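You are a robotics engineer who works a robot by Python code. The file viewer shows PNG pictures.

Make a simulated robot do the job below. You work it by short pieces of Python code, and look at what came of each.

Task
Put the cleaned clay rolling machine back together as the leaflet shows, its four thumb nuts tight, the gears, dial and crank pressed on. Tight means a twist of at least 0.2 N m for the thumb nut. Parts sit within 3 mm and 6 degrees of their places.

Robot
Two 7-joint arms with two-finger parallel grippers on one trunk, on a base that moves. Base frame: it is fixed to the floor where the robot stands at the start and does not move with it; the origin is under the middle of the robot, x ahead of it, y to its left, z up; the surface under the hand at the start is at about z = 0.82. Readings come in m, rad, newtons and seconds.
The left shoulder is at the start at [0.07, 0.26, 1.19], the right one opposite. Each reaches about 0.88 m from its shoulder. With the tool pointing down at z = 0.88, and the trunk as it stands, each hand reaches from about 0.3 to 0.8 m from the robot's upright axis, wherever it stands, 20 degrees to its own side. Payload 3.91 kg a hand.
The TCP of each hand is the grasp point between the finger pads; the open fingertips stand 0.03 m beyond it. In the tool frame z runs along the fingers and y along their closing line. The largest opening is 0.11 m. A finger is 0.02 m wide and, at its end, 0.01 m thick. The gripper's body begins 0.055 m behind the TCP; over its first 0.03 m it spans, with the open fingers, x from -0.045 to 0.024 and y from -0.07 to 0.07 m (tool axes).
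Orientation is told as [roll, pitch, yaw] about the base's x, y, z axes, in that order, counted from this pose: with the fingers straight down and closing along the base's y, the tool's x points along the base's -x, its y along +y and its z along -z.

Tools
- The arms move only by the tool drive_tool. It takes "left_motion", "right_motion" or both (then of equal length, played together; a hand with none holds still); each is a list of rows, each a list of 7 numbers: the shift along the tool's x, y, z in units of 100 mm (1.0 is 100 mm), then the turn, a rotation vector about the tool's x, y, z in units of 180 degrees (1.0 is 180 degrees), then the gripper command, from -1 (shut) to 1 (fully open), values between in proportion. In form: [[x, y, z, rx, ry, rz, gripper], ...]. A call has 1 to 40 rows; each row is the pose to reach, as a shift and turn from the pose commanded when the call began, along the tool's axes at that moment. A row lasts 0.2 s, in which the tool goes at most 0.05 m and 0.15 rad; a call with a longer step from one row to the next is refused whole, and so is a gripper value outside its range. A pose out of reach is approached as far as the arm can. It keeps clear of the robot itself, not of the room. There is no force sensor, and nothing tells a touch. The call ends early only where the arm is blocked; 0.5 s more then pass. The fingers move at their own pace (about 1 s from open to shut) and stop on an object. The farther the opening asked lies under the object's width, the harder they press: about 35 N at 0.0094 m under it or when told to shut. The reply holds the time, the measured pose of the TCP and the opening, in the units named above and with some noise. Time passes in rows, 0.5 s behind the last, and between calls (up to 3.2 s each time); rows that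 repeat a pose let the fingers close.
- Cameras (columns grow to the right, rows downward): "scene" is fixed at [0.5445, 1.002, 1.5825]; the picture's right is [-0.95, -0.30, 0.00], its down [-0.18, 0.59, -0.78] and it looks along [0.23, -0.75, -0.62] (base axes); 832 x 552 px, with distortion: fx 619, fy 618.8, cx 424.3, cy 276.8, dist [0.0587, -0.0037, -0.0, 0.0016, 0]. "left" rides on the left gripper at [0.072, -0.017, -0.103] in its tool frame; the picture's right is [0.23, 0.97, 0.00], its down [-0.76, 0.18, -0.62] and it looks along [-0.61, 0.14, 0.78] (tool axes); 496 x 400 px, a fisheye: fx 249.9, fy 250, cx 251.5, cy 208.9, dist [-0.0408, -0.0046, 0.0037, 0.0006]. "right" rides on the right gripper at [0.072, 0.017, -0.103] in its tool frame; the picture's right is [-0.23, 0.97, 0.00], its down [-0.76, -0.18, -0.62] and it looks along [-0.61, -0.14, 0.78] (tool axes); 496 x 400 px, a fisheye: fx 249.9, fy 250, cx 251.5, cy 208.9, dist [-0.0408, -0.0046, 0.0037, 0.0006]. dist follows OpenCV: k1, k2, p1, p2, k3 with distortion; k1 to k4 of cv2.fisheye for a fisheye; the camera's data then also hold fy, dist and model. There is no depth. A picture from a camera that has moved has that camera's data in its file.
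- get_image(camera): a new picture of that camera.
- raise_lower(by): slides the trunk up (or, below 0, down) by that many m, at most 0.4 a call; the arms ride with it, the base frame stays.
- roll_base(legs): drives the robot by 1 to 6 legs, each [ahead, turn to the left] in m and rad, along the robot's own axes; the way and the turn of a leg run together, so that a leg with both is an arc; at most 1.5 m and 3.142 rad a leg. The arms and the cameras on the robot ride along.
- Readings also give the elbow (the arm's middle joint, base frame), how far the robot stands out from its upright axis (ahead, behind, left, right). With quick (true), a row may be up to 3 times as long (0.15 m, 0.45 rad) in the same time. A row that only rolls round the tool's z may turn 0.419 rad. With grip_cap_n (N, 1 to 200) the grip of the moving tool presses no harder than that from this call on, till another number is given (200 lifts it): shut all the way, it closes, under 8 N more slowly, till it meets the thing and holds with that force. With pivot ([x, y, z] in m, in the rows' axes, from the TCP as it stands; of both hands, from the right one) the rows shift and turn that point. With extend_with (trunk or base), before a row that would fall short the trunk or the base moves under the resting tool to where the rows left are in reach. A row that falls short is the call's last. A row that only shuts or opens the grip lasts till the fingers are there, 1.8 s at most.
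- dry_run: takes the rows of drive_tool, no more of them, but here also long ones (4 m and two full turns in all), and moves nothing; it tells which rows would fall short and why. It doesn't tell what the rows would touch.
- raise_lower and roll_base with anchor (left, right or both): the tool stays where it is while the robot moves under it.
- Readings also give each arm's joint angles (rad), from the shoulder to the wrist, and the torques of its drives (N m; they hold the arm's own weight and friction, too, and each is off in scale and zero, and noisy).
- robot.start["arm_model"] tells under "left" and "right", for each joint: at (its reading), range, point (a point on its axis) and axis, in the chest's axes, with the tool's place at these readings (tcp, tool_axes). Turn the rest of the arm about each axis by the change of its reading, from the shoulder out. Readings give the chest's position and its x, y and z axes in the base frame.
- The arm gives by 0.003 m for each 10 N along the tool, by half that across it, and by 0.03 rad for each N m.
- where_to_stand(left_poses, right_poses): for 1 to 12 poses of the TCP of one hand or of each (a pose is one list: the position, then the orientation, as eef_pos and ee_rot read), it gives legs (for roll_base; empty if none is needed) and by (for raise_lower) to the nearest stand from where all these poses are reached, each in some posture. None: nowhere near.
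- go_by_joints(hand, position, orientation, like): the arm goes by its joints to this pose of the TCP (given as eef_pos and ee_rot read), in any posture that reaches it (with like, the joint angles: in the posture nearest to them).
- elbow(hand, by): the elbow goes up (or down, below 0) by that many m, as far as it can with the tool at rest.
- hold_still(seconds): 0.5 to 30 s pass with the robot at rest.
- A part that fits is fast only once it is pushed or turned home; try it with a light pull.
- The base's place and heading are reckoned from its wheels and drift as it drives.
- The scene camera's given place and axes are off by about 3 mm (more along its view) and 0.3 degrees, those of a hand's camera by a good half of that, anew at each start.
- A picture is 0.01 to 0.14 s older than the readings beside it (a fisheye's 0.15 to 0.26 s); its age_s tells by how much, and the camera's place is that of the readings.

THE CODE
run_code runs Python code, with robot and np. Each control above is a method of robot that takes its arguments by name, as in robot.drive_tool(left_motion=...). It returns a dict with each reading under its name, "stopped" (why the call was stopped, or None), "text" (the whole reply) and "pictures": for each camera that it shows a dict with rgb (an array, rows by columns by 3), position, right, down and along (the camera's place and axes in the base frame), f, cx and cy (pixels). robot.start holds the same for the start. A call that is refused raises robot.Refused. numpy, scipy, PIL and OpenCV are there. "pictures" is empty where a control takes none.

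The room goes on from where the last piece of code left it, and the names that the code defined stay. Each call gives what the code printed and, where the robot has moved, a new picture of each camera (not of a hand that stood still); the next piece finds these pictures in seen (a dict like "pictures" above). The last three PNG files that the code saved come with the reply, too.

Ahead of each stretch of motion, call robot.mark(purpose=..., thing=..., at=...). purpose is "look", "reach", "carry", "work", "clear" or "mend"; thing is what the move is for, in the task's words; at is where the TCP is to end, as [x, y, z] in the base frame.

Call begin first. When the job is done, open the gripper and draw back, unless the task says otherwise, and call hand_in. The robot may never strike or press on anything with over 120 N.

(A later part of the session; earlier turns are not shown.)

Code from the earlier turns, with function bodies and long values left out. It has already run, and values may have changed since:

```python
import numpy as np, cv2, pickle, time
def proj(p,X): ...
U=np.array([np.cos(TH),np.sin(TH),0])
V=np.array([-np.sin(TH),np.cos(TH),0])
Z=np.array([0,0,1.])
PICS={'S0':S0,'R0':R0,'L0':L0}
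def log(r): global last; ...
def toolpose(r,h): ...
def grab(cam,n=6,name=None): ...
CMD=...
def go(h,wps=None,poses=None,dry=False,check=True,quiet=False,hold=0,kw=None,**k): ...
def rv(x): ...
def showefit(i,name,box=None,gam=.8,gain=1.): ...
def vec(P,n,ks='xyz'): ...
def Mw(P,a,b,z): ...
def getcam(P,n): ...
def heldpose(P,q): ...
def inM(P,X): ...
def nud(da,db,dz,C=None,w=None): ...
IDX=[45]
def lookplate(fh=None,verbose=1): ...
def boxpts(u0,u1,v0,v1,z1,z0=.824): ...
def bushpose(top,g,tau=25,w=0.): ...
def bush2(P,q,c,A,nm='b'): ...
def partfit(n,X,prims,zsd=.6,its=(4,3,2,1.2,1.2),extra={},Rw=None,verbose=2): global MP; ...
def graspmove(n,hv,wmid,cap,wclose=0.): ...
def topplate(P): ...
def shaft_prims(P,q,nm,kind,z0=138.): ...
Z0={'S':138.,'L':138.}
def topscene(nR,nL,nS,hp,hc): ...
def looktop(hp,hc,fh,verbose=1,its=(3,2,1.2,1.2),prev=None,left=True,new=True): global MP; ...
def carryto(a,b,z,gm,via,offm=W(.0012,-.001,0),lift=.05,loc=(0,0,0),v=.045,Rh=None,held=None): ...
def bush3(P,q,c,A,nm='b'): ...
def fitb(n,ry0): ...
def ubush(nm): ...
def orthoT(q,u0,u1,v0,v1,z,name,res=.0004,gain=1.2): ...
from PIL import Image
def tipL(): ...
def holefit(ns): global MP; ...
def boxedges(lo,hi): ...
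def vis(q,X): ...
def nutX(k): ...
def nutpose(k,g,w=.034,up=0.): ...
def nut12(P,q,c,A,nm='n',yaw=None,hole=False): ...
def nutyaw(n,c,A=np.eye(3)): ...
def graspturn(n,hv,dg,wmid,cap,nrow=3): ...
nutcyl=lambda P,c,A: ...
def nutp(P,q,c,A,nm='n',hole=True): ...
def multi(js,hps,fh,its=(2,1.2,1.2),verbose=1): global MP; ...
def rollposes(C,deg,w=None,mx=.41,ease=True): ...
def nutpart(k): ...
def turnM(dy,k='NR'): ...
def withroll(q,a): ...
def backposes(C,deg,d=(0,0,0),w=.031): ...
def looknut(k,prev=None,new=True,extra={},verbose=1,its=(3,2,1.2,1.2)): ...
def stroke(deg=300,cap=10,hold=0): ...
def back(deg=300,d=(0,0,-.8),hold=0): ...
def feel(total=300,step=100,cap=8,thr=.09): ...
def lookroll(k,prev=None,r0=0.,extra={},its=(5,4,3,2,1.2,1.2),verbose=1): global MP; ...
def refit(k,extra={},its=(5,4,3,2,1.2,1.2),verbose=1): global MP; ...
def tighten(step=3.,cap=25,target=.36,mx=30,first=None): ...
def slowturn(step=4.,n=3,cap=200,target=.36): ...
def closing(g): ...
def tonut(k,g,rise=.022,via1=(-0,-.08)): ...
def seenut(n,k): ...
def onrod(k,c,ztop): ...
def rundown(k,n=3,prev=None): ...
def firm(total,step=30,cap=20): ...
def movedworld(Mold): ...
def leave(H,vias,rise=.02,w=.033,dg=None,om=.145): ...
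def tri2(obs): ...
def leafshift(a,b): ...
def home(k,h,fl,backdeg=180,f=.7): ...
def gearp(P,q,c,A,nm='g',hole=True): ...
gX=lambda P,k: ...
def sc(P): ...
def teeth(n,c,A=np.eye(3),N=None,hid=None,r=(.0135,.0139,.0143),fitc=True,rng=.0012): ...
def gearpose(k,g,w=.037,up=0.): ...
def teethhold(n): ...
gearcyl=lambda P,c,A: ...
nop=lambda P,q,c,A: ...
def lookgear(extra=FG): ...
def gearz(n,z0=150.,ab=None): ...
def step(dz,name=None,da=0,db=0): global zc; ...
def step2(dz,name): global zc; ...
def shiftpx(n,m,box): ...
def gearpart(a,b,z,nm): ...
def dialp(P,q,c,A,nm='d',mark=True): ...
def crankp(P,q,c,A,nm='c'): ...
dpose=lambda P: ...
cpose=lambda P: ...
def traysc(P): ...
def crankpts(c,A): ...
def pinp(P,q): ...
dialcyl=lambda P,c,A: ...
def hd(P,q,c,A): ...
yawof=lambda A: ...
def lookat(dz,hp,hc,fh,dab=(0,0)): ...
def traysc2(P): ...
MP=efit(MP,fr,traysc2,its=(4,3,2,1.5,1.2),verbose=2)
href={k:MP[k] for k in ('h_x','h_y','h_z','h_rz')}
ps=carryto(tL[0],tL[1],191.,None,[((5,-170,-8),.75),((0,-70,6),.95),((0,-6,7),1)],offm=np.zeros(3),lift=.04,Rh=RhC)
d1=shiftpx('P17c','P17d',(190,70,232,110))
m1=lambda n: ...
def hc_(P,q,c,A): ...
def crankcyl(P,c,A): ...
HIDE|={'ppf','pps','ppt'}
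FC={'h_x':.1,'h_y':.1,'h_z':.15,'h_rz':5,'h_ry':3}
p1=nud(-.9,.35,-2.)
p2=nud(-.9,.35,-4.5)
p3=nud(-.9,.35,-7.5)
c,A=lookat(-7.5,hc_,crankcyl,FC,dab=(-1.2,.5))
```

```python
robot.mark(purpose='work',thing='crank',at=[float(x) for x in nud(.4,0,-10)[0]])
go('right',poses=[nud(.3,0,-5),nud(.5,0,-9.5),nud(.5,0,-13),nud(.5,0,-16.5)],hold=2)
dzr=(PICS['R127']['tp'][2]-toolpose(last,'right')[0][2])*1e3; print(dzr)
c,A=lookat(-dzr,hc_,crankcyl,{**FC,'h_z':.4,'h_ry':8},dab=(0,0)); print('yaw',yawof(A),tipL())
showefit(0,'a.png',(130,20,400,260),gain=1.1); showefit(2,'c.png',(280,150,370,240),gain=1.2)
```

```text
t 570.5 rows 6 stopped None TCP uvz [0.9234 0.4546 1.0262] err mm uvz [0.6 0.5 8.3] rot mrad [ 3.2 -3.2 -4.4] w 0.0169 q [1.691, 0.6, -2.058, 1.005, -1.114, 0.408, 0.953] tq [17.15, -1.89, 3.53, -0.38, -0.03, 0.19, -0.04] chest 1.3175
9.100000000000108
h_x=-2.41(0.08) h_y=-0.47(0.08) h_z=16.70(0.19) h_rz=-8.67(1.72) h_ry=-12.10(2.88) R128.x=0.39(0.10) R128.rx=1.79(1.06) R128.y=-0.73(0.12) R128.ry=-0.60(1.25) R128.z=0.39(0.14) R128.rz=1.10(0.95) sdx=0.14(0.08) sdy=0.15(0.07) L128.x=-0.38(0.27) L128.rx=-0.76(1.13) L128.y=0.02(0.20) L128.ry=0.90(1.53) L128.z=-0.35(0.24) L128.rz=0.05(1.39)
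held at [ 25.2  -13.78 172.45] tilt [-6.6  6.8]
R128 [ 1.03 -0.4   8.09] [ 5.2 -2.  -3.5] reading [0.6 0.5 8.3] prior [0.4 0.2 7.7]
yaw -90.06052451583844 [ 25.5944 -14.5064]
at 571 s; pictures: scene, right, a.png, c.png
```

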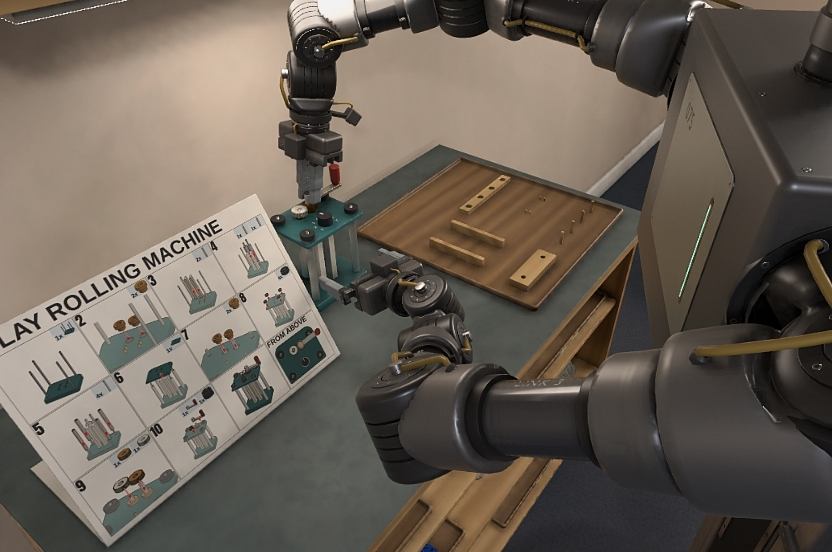

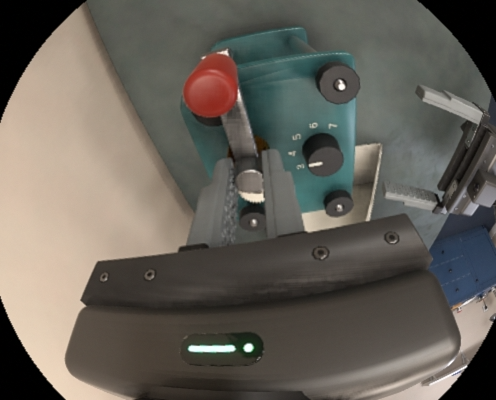

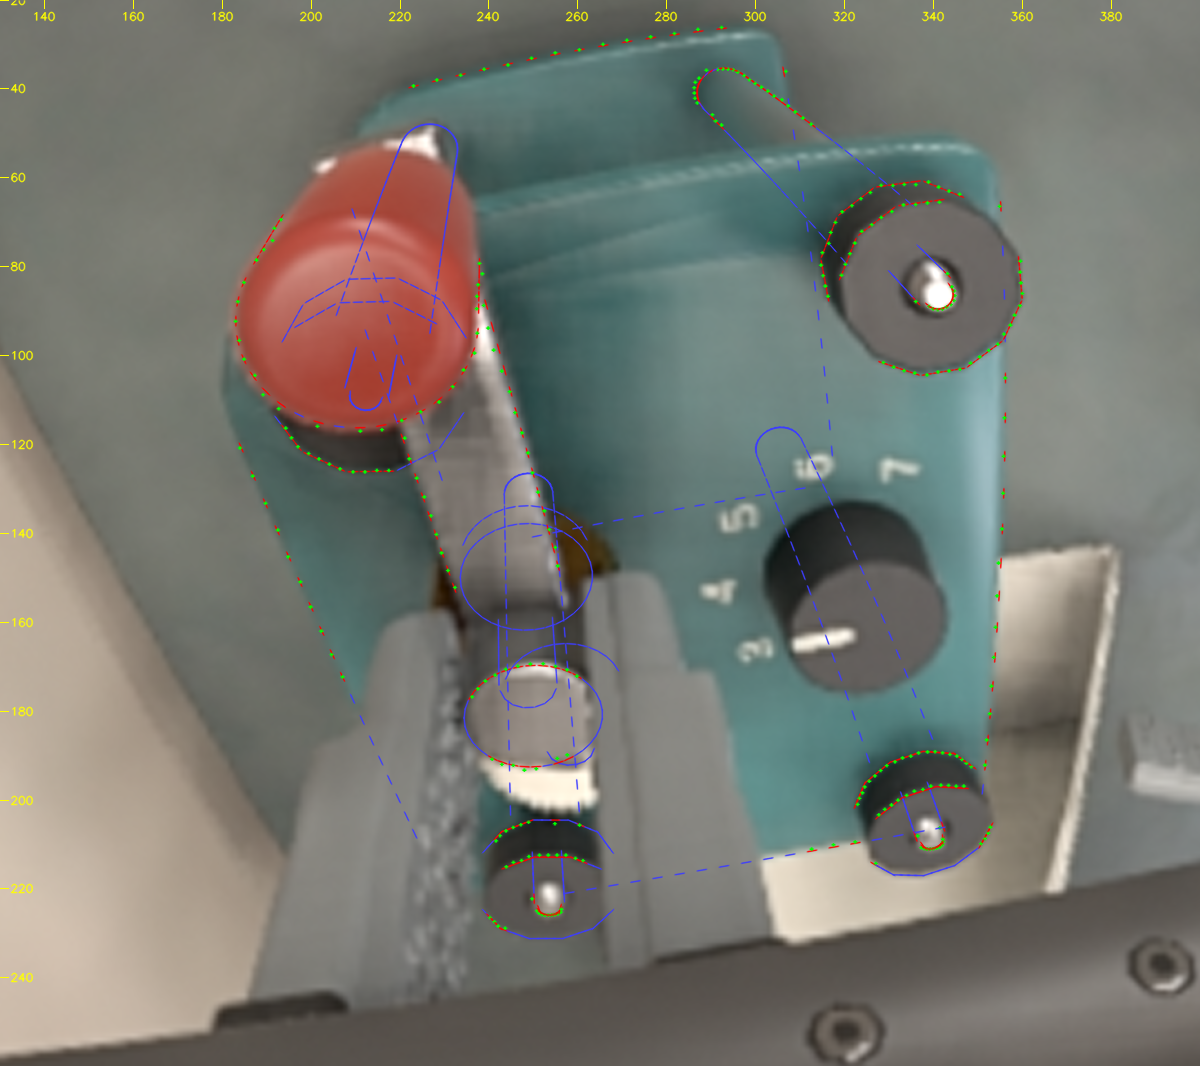

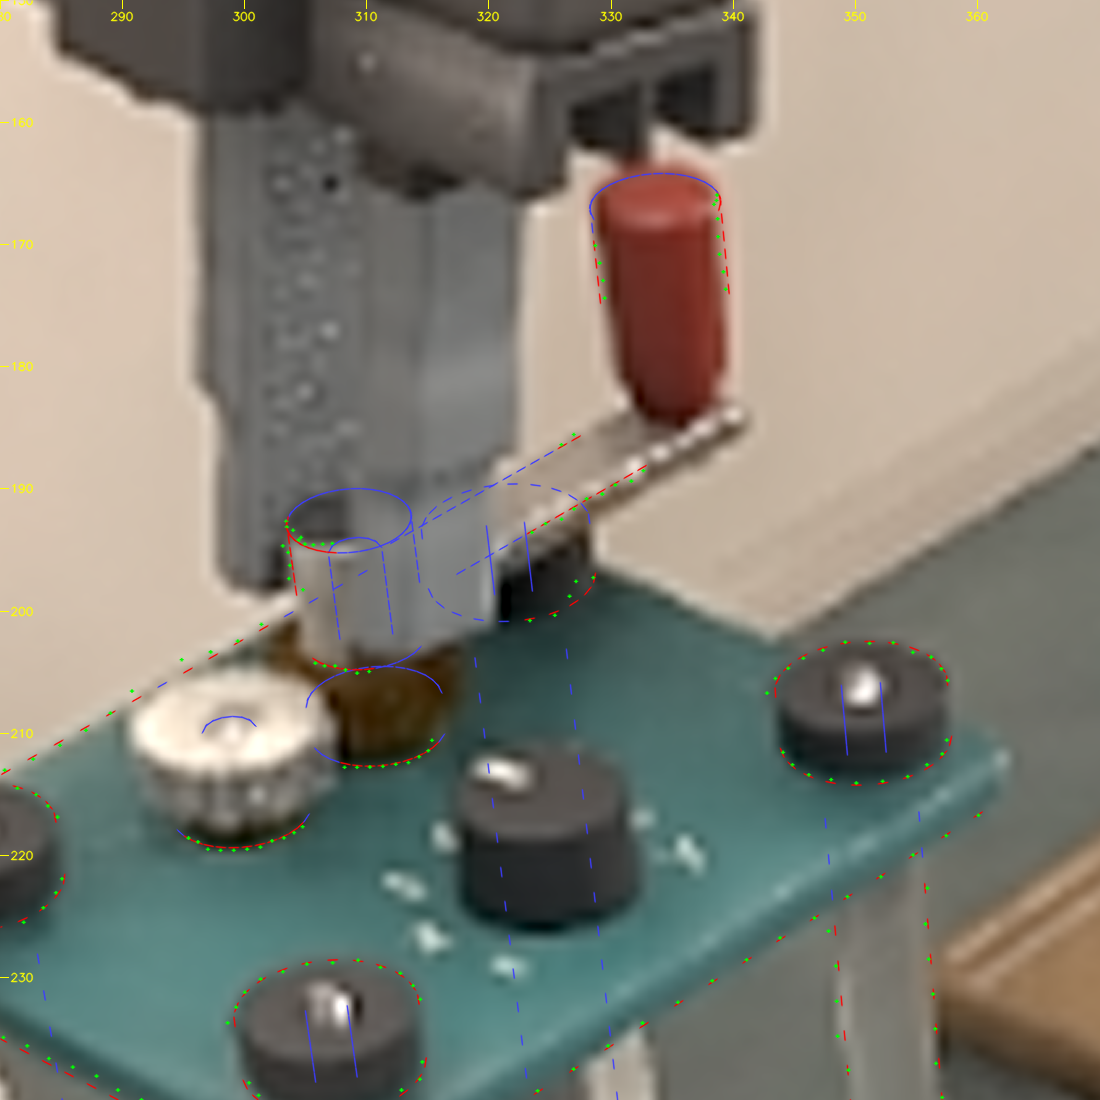

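```python
robot.mark(purpose='work',thing='crank',at=[float(x) for x in nud(0,0,9)[0]])
go('right',poses=[nud(0,0,7),nud(0,0,10.4)],hold=2)
dzr=(toolpose(last,'right')[0][2]-PICS['R128']['tp'][2])*1e3; print(dzr)
c,A=lookat(dzr,hc_,crankcyl,{**FC,'h_z':.3,'h_ry':8},dab=(0,0)); print('yaw',yawof(A))
ims=[cv2.resize(np.clip(PICS[n]['f32'][180:225,285:335]*1.5,0,255).astype(np.uint8),None,fx=12,fy=12,interpolation=cv2.INTER_CUBIC) for n in ['S128','S129']]
Image.fromarray(np.hstack(ims)).save('b.png')
ims=[cv2.resize(np.clip(PICS[n]['f32'][125:215,215:285]*1.5,0,255).astype(np.uint8),None,fx=8,fy=8,interpolation=cv2.INTER_CUBIC) for n in ['R128','R129']]
Image.fromarray(np.hstack(ims)).save('a.png')
```

```text
t 572.3 rows 4 stopped None TCP uvz [0.922  0.4548 1.0286] err mm uvz [-0.7  0.7  0.3] rot mrad [ 1.3  0.9 -0.8] w 0.0169 q [1.7, 0.609, -2.054, 1.026, -1.119, 0.401, 0.958] tq [24.05, -1.32, 6.45, -1.43, 0.09, 0.35, -0.03] chest 1.3197
2.3999999999999577
h_x=-2.41(0.08) h_y=-0.43(0.08) h_z=16.75(0.17) h_rz=-9.20(1.75) h_ry=-7.57(2.79) R129.x=0.26(0.10) R129.rx=3.10(1.08) R129.y=-1.65(0.12) R129.ry=-1.51(1.27) R129.z=0.38(0.15) R129.rz=0.71(0.93) sdx=0.27(0.08) sdy=0.09(0.07) L129.x=-1.10(0.27) L129.rx=0.17(1.13) L129.y=0.33(0.20) L129.ry=0.28(1.53) L129.z=0.47(0.24) L129.rz=-0.14(1.38)
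held at [ 24.93 -14.29 175.91] tilt [-4.7  2.6]
R129 [ 0.82 -0.91  1.2 ] [ 5.  -0.1 -0.9] reading [-0.7  0.7  0.3] prior [0.  0.6 0.8]
yaw -89.93893627864443
at 572 s; pictures: scene, right, b.png, a.png
```

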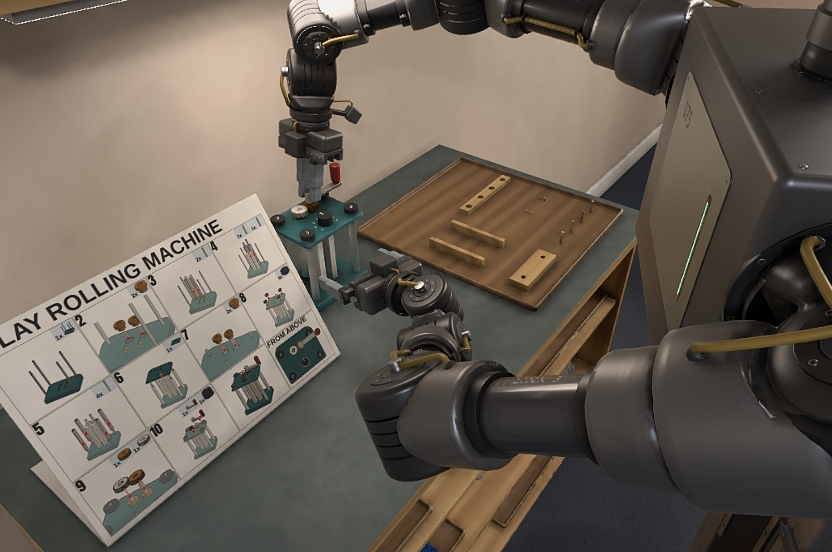

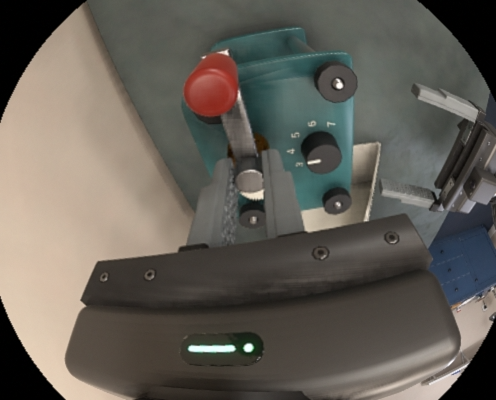

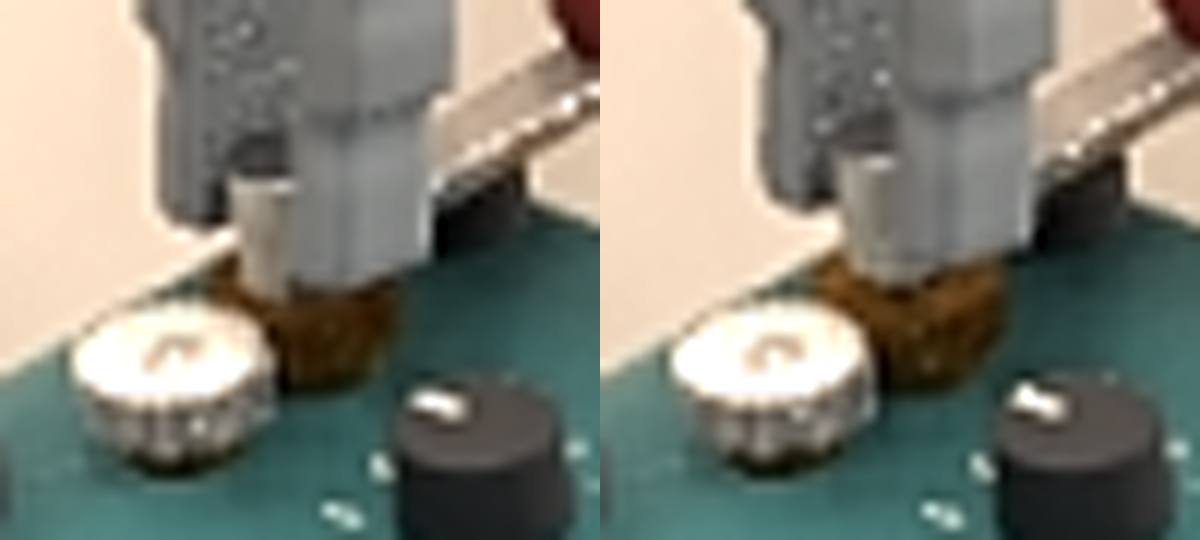

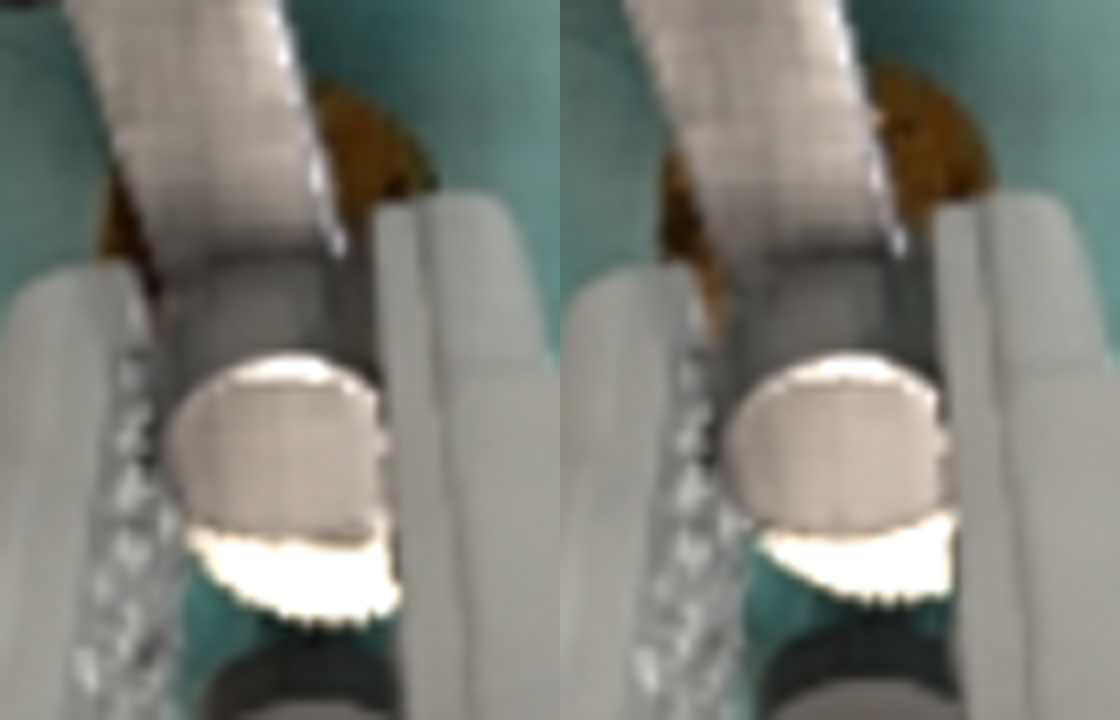

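```python
robot.mark(purpose='work',thing='crank',at=[float(x) for x in nud(0,0,-5)[0]])
go('right',poses=[nud(0,0,-5),nud(0,0,-10),nud(0,0,-13.6)],hold=2)
dzr=(toolpose(last,'right')[0][2]-PICS['R129']['tp'][2])*1e3; print(dzr)
c,A=lookat(dzr,hc_,crankcyl,{**FC,'h_z':1.,'h_ry':10},dab=(0,0)); print('yaw',yawof(A), 'TCP',inM(MP,getcam(MP,'R130')['T'][0]),inM(MP,getcam(MP,'R128')['T'][0]))
def cmp(ns):
    ims=[cv2.resize(np.clip(PICS['S%d'%n]['f32'][180:225,290:330]*1.5,0,255).astype(np.uint8),None,fx=12,fy=12,interpolation=cv2.INTER_CUBIC) for n in ns]
    Image.fromarray(np.hstack(ims)).save('b.png')
    ims=[cv2.resize(np.clip(PICS['R%d'%n]['f32'][105:215,215:285]*1.5,0,255).astype(np.uint8),None,fx=7,fy=7,interpolation=cv2.INTER_CUBIC) for n in ns]
    Image.fromarray(np.hstack(ims)).save('a.png')
cmp([128,129,130])
```

```text
t 573.4 rows 5 stopped None TCP uvz [0.9229 0.4534 1.026 ] err mm uvz [ 0.2 -0.7 11.3] rot mrad [ 5.1 -7.2 -5.1] w 0.0169 q [1.684, 0.606, -2.049, 1.014, -1.107, 0.394, 0.956] tq [13.68, -2.77, 2.61, 1.36, -0.41, 0.67, -0.06] chest 1.3188
-2.5999999999999357
h_x=-2.42(0.08) h_y=-0.42(0.08) h_z=16.72(0.21) h_rz=-7.40(1.68) h_ry=-11.75(2.54) R130.x=0.14(0.10) R130.rx=2.63(1.09) R130.y=-0.36(0.13) R130.ry=-1.48(1.28) R130.z=-0.21(0.14) R130.rz=0.50(0.97) sdx=0.26(0.08) sdy=0.10(0.07) L130.x=-0.93(0.27) L130.rx=0.23(1.13) L130.y=0.36(0.20) L130.ry=0.35(1.53) L130.z=0.52(0.24) L130.rz=0.29(1.40)
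held at [ 24.39 -13.7  171.86] tilt [-12.4   3.3]
R130 [ 0.17 -0.36 10.7 ] [ 8.2 -8.  -4.2] reading [ 0.2 -0.7 11.3] prior [-0.1 -0.1 10.9]
yaw -90.02752934968142 TCP [ 23.7986 -19.0807 187.8653] [ 24.6672 -19.0925 188.4627]
at 573 s; pictures: scene, right, b.png, a.png
```

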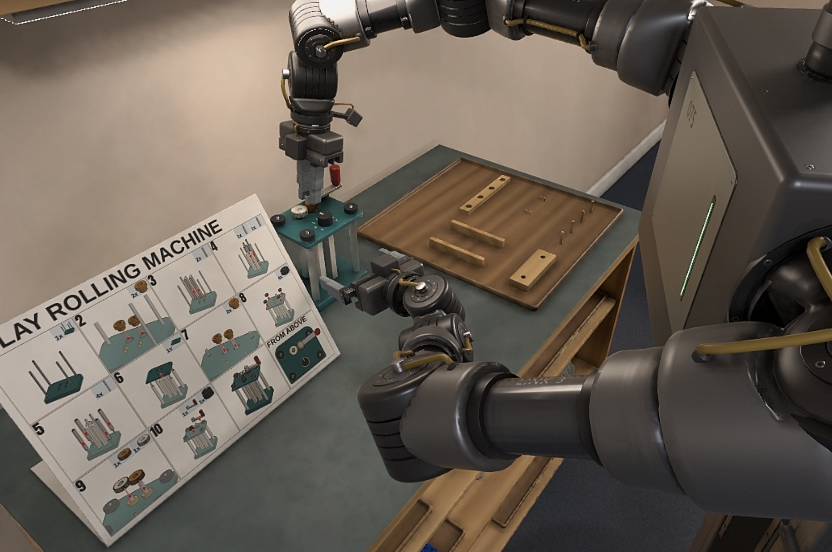

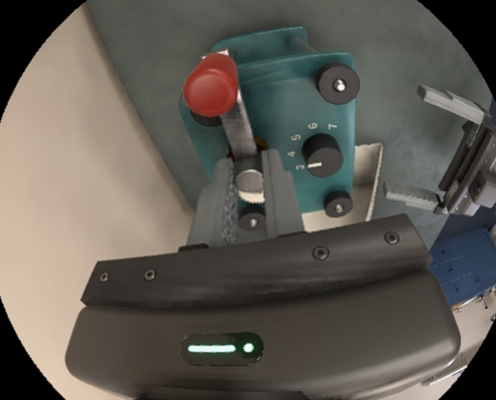

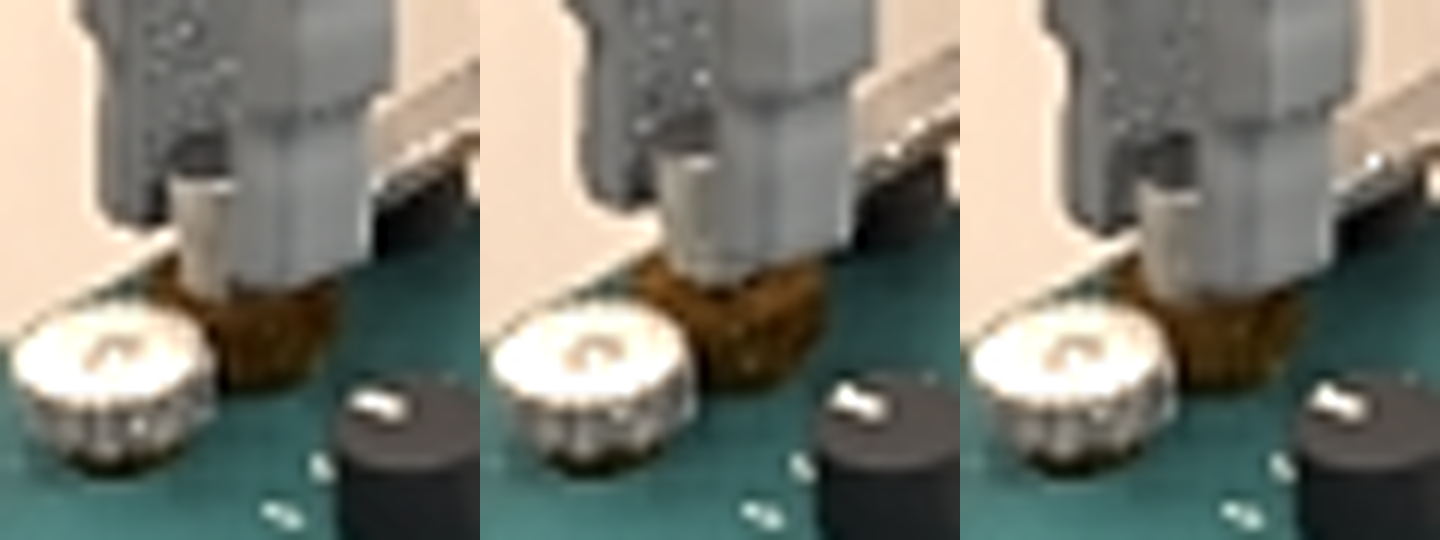

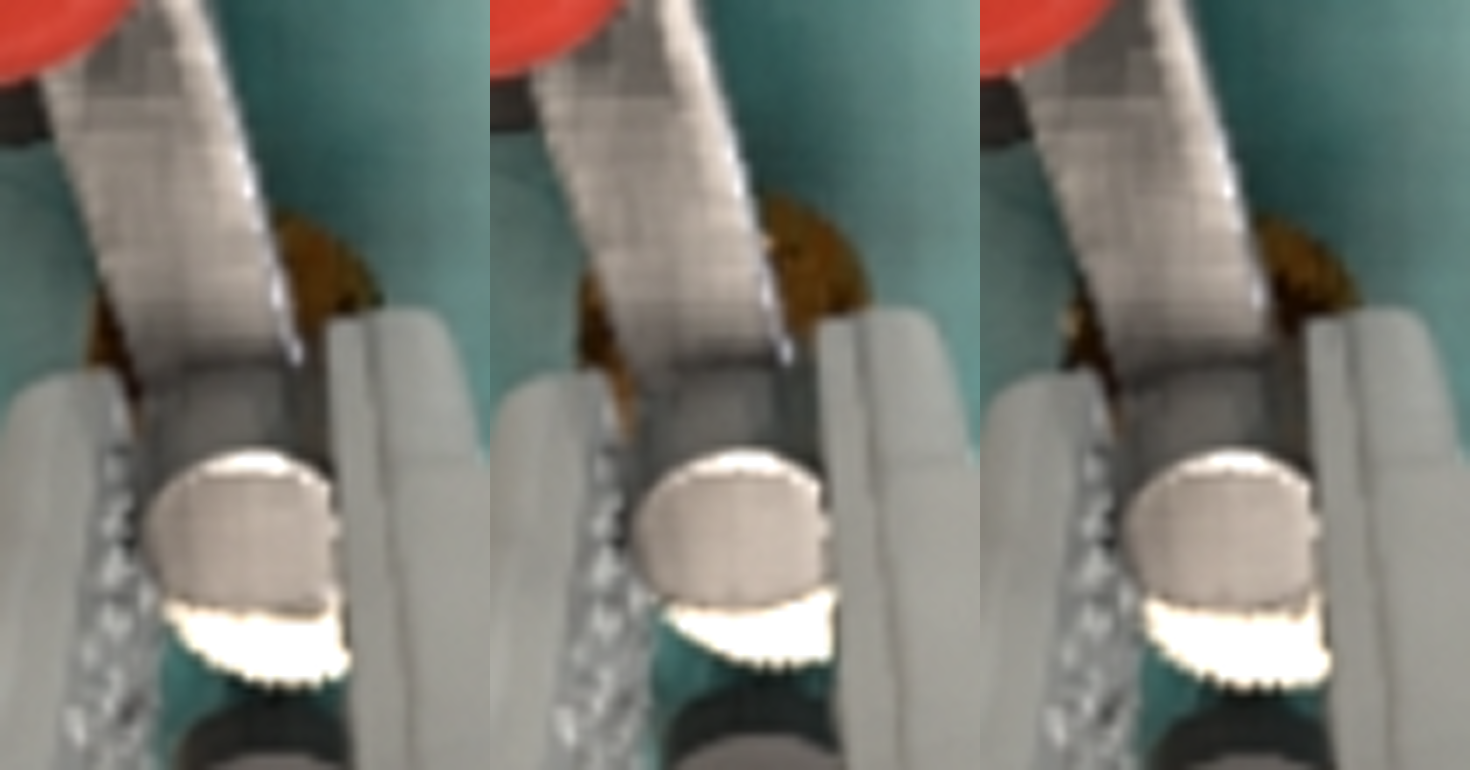

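```python
go('right',poses=[nud(.5,-.2,-3.)],hold=2)
dzr=(toolpose(last,'right')[0][2]-PICS['R130']['tp'][2])*1e3; print(dzr)
c,A=lookat(dzr,hc_,crankcyl,{**FC,'h_z':1.5,'h_ry':10},dab=(0,0)); print('yaw',yawof(A), 'TCP',inM(MP,getcam(MP,'R131')['T'][0]))
cmp([128,130,131])
```

```text
t 574.1 rows 3 stopped None TCP uvz [0.9231 0.4537 1.0257] err mm uvz [-0.2 -0.2 14. ] rot mrad [ 8.  -8.2 -4.3] w 0.017 q [1.682, 0.606, -2.047, 1.011, -1.105, 0.394, 0.956] tq [10.88, -3.0, 1.61, 2.18, -0.5, 0.66, -0.06] chest 1.3191
-0.29999999999996696
h_x=-2.41(0.08) h_y=-0.42(0.08) h_z=16.77(0.22) h_rz=-7.03(1.71) h_ry=-14.15(2.60) R131.x=0.19(0.09) R131.rx=1.57(1.07) R131.y=-0.33(0.12) R131.ry=-1.29(1.25) R131.z=0.27(0.14) R131.rz=-0.01(0.91) sdx=0.26(0.07) sdy=0.09(0.07) L131.x=-1.34(0.27) L131.rx=-0.08(1.12) L131.y=0.24(0.20) L131.ry=0.92(1.52) L131.z=0.07(0.24) L131.rz=0.35(1.39)
held at [ 24.55 -13.44 171.66] tilt [-13.8   4.2]
R131 [-0.17  0.1  13.55] [ 9.6 -9.4 -4.5] reading [-0.2 -0.2 14. ] prior [-0.5  0.4 13.3]
yaw -90.02849644355013 TCP [ 23.9435 -18.8393 187.717 ]
at 574 s; pictures: scene, b.png, a.png
```

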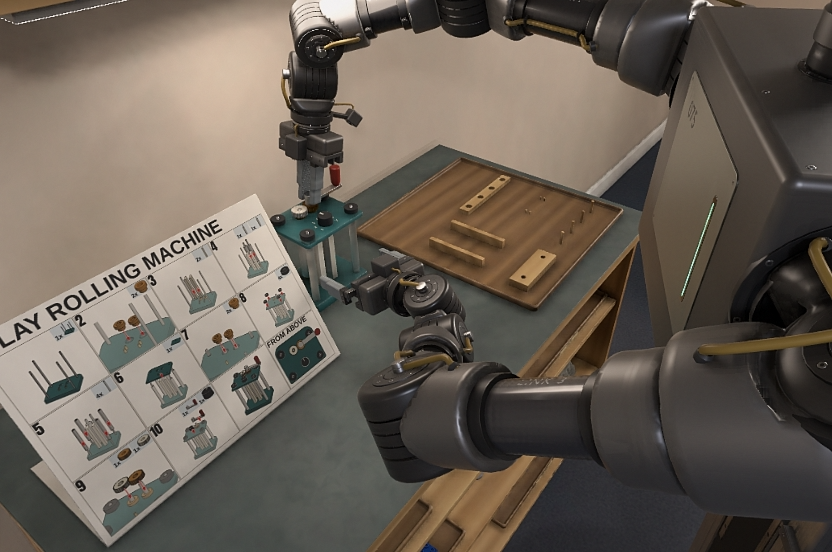

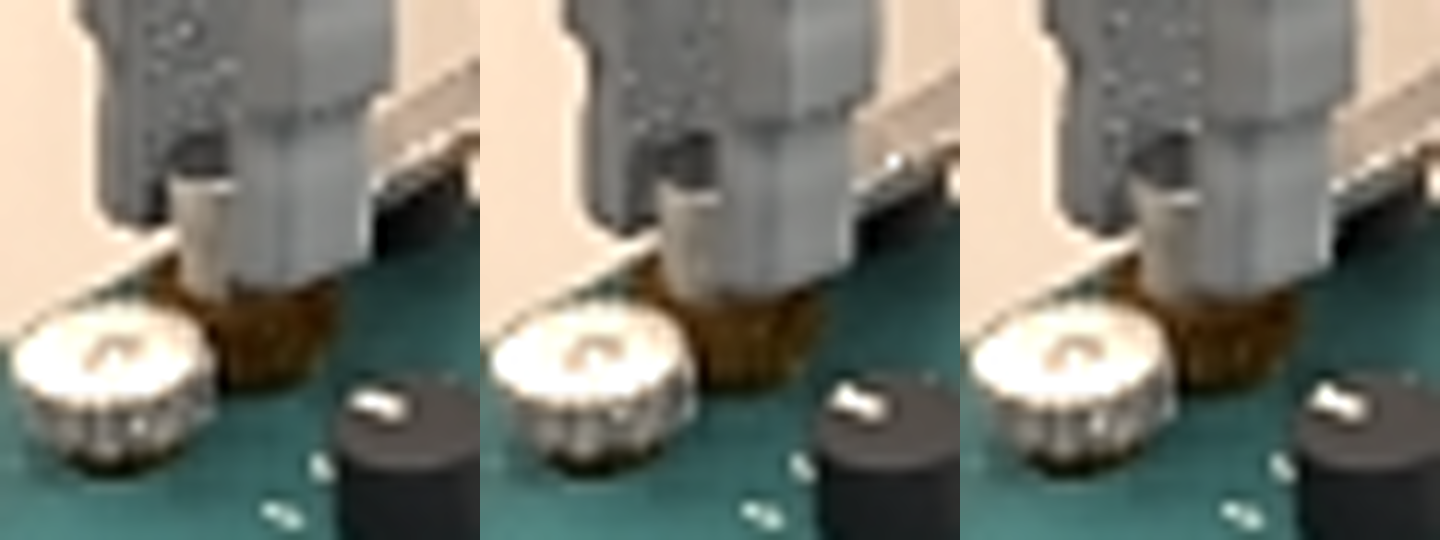

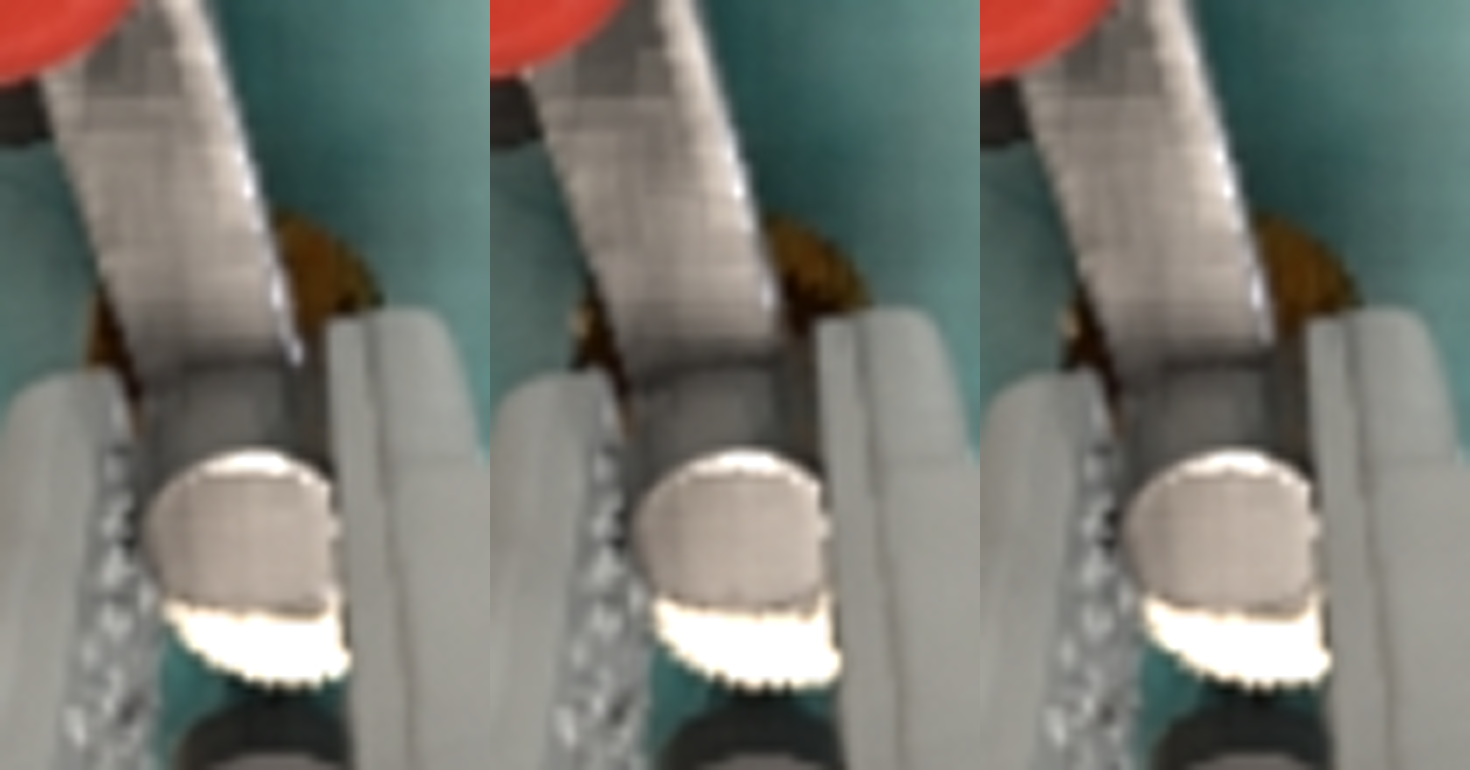

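```python
robot.mark(purpose='work',thing='crank',at=[float(x) for x in nud(0,0,14)[0]])
go('right',poses=[nud(0,0,7),nud(0,0,11.5),nud(0,0,13.6)],hold=2)
def pulllook():
    n0='R%d'%IDX[0]; dzr=(toolpose(last,'right')[0][2]-PICS[n0]['tp'][2])*1e3
    c,A=lookat(dzr,hc_,crankcyl,{**FC,'h_z':.3,'h_ry':8},dab=(0,0)); n='R%d'%IDX[0]
    print('hub top',round(inM(MP,c)[2],2),'brass',shiftpx('R131',n,(257,131,270,146)),'white',shiftpx('R131',n,(243,198,262,207))); return inM(MP,c)[2]
z1=pulllook()
go('right',poses=[nud(0,0,1.3)],hold=2); z2=pulllook()
cmp([131,132,133])
```

```text
t 575.5 rows 5 stopped None TCP uvz [0.9233 0.4536 1.0262] err mm uvz [ 0.1 -0.4  0.9] rot mrad [ 0.3  0.9 -1.8] w 0.0169 q [1.689, 0.606, -2.047, 1.018, -1.121, 0.396, 0.955] tq [25.23, -2.5, 6.34, -1.53, 0.16, 0.48, -0.05] chest 1.3198
h_x=-2.43(0.08) h_y=-0.41(0.08) h_z=16.61(0.18) h_rz=-7.29(1.68) h_ry=-17.91(2.54) R132.x=0.22(0.10) R132.rx=2.16(1.11) R132.y=-0.66(0.12) R132.ry=-0.87(1.26) R132.z=-0.58(0.14) R132.rz=0.29(0.97) sdx=0.25(0.08) sdy=0.09(0.07) L132.x=-0.53(0.27) L132.rx=0.39(1.16) L132.y=0.12(0.20) L132.ry=0.35(1.53) L132.z=0.20(0.24) L132.rz=0.18(1.39)
held at [ 24.62 -13.58 171.98] tilt [-3.7 14.4]
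R132 [0.08 0.05 0.15] [ 3.5  0.9 -1.1] reading [ 0.1 -0.4  0.9] prior [-0.3  0.6  0.7]
hub top 171.98 brass [ 0.99 -0.2   0.1 ] white [ 1.  -0.4  0.5]
t 576.1 rows 3 stopped None TCP uvz [0.9235 0.4542 1.0278] err mm uvz [0.3 0.2 1.2] rot mrad [ 0.3 -1.1 -2.1] w 0.0169 q [1.693, 0.606, -2.046, 1.018, -1.122, 0.396, 0.955] tq [24.41, -2.66, 5.8, -1.82, 0.13, 0.64, -0.09] chest 1.3198
h_x=-2.42(0.08) h_y=-0.41(0.08) h_z=16.58(0.18) h_rz=-7.10(1.68) h_ry=-18.32(2.51) R133.x=0.16(0.10) R133.rx=3.07(1.13) R133.y=-1.00(0.12) R133.ry=-0.73(1.25) R133.z=-0.92(0.15) R133.rz=0.96(0.95) sdx=0.20(0.08) sdy=0.08(0.07) L133.x=-0.61(0.26) L133.rx=-0.39(1.13) L133.y=-0.26(0.19) L133.ry=0.59(1.53) L133.z=0.47(0.23) L133.rz=-0.13(1.38)
held at [ 24.87 -13.7  173.23] tilt [-5.1 14.1]
R133 [ 0.31 -0.07  0.06] [ 4.2 -0.5 -0.9] reading [0.3 0.2 1.2] prior [-0.2  0.8  1. ]
hub top 173.23 brass [ 0.98 -0.1  -0.5 ] white [ 0.99 -0.2  -0.6 ]
at 576 s; pictures: scene, b.png, a.png
```

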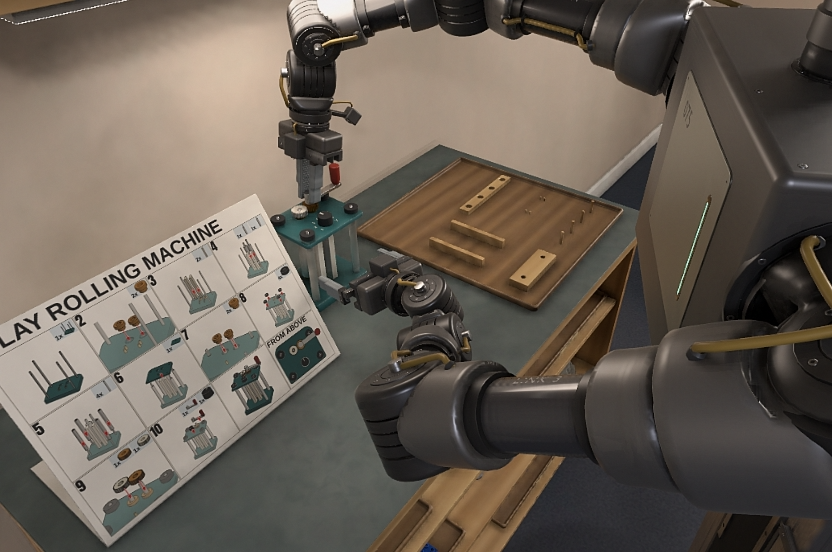

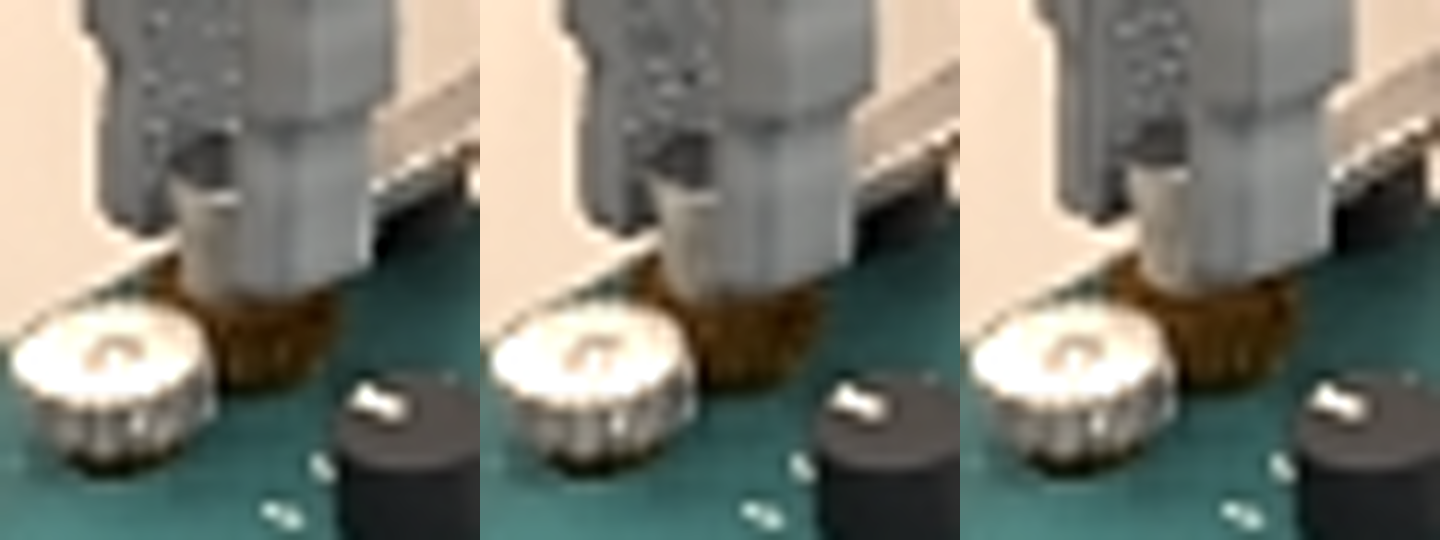

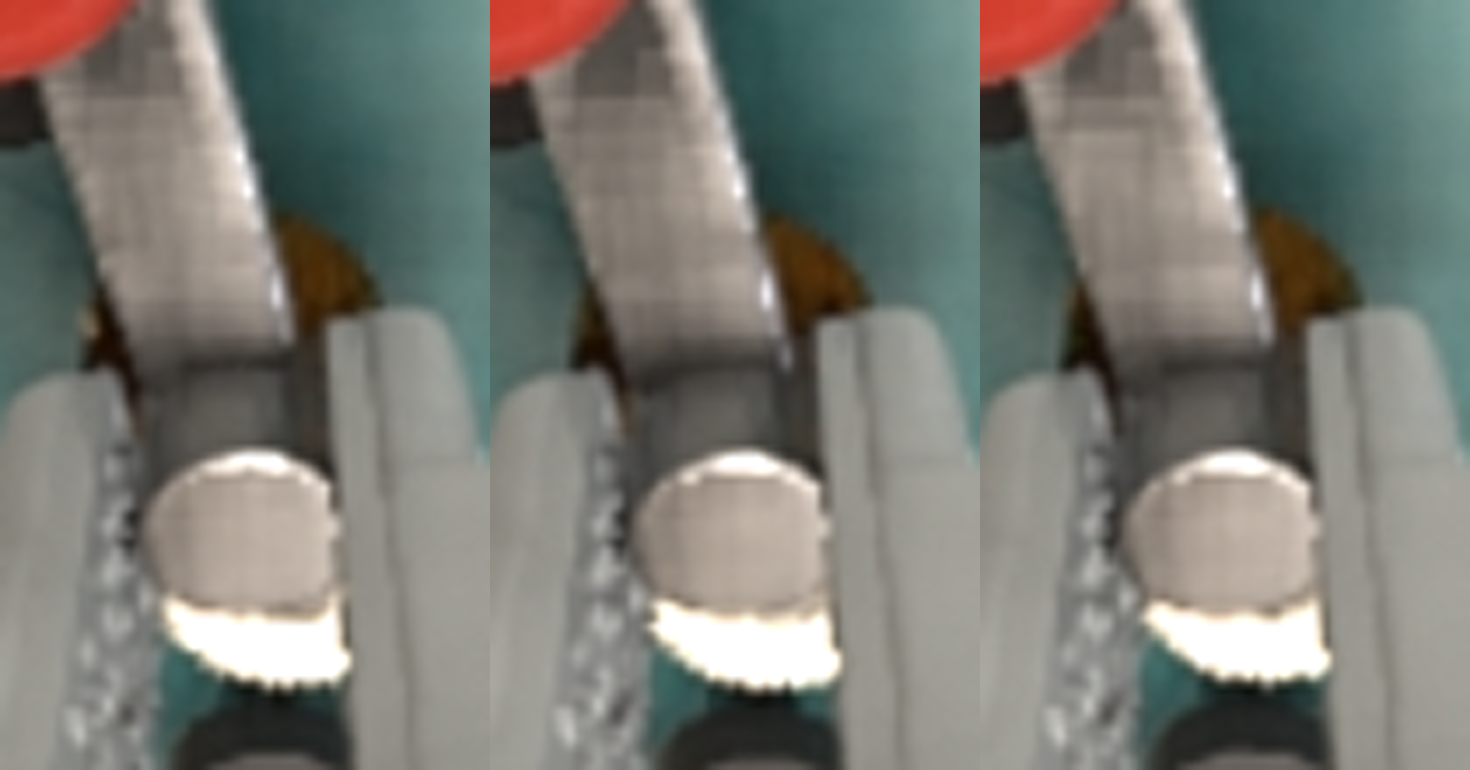

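```python
def pred(n0,n1,X): return np.round(proj(getcam(MP,n1),X)-proj(getcam(MP,n0),X),2)
XB=Mw(MP,17,-25.5,150.5); XW=Mw(MP,25,28,150.7)
print(proj(getcam(MP,'R132'),XB),proj(getcam(MP,'R132'),XW))
for a,b in [('R128','R129'),('R128','R131'),('R131','R132'),('R132','R133')]:
    print(a,b,'brass',shiftpx(a,b,(257,131,270,146)),pred(a,b,XB),'white',shiftpx(a,b,(243,198,262,207)),pred(a,b,XW),'knob',shiftpx(a,b,(178,64,215,122)),'hub',shiftpx(a,b,(236,165,260,176)))
print('per mm',proj(getcam(MP,'R132'),XB+Z*.001)-proj(getcam(MP,'R132'),XB))
grab('left',12,'LX133'); grab('scene',24,'SX133')
ims=[cv2.resize(np.clip(PICS[n]['f32'][20:215,190:300]*1.1,0,255).astype(np.uint8),None,fx=4.5,fy=4.5,interpolation=cv2.INTER_CUBIC) for n in ['L131','L132','LX133']]
Image.fromarray(np.hstack(ims)).save('a.png')
```

```text
[256.7253 141.8988] [260.8336 202.2092]
R128 R129 brass [ 0.97 -0.5  -2.6 ] [-0.52 -2.25] white [ 1.  -0.4 -2.8] [-0.66 -2.78] knob [ 0.99  0.6  -0.8 ] hub [ 0.99 -0.1  -0.1 ]
R128 R131 brass [ 0.98 -0.2  -0.2 ] [-0.82  0.31] white [ 0.99 -0.4   0.2 ] [-0.59  0.22] knob [ 0.98 -0.2  -0.4 ] hub [ 1.  0. -0.]
R131 R132 brass [ 0.99 -0.2   0.1 ] [-0.09  0.14] white [ 1.  -0.4  0.5] [-0.29  0.41] knob [ 0.99 -0.1   0.4 ] hub [ 0.99 -0.1   0.2 ]
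R132 R133 brass [ 0.99  0.2  -0.7 ] [ 0.39 -1.03] white [ 0.99  0.2  -1.1 ] [ 0.28 -1.19] knob [ 0.99  0.2  -0.1 ] hub [ 1.  0. -0.]
per mm [0.0884 0.8876]
at 576 s; pictures: a.png
```

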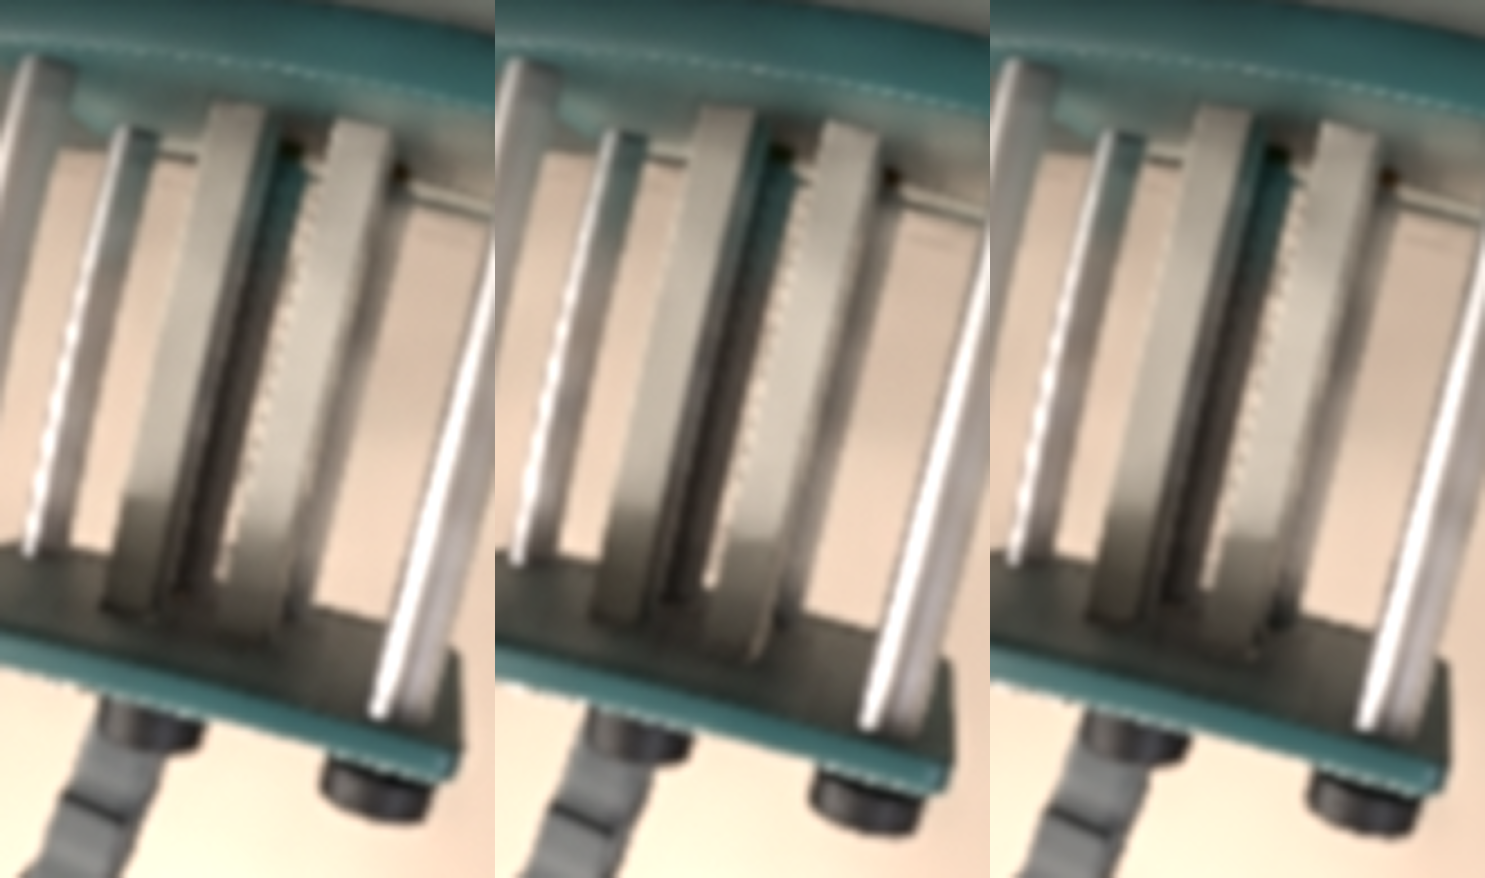

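```python
C=CMD['right']; hubX=heldpose(MP,getcam(MP,'R133'))[0]
def tilted(P,ru,rv_,X):
    Rr=rv((U*ru+V*rv_)*1e-3); return (X+Rr@(P[0]-X),Rr@P[1],P[2])
robot.mark(purpose='work',thing='crank',at=[float(x) for x in nud(0,0,-2)[0]])
Xc=C[0]+C[1]@vec(MP,'h_')
pp=[tilted(nud(.6*s,-.2*s,-19.8*s),-4*s,12*s,Xc-Z*.0198*s) for s in (.3,.6,.85,1)]
go('right',poses=pp,hold=2)
dzr=(toolpose(last,'right')[0][2]-PICS['R133']['tp'][2])*1e3; print(dzr)
c,A=lookat(dzr,hc_,crankcyl,{**FC,'h_z':1.5,'h_ry':10},dab=(0,0)); print('yaw',yawof(A), 'TCP',inM(MP,getcam(MP,'R134')['T'][0]))
for a,b in [('R131','R134')]:
    print(a,b,'brass',shiftpx(a,b,(259,131,270,146)),pred(a,b,XB),'white',shiftpx(a,b,(243,198,262,207)),pred(a,b,XW),'knob',shiftpx(a,b,(178,64,215,122)),'hub',shiftpx(a,b,(236,165,260,176)))
cmp([131,133,134])
```

```text
t 577.4 rows 6 stopped None TCP uvz [0.9229 0.4561 1.0226] err mm uvz [-1.1  2.3 15.7] rot mrad [  7.2 -13.2  -3.1] w 0.017 q [1.672, 0.59, -2.072, 0.988, -1.086, 0.415, 0.955] tq [10.66, -3.02, 1.04, 1.48, -0.37, 0.23, -0.06] chest 1.3233
-5.200000000000093
h_x=-2.48(0.08) h_y=-0.40(0.08) h_z=13.49(0.21) h_rz=-10.55(1.71) h_ry=-23.69(2.58) R134.x=-0.07(0.10) R134.rx=2.54(1.11) R134.y=-1.24(0.13) R134.ry=-1.03(1.29) R134.z=-0.26(0.15) R134.rz=0.60(1.02) sdx=0.23(0.08) sdy=0.11(0.07) L134.x=-0.58(0.27) L134.rx=-0.47(1.12) L134.y=0.30(0.20) L134.ry=0.83(1.52) L134.z=-0.30(0.24) L134.rz=0.60(1.38)
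held at [ 24.93 -13.26 171.73] tilt [-7.1 16.3]
R134 [-0.4   0.97 15.27] [ 11.3 -14.6  -2.3] reading [-1.1  2.3 15.7] prior [-0.7  2.2 15.5]
yaw -90.10274516568568 TCP [ 24.4744 -18.1044 184.5607]
R131 R134 brass [0.95 0.2  2.5 ] [0.54 1.88] white [1.  0.  2.9] [0.34 2.63] knob [ 0.97 -1.5   2.7 ] hub [ 0.97 -0.1   3.2 ]
at 577 s; pictures: scene, right, b.png, a.png
```

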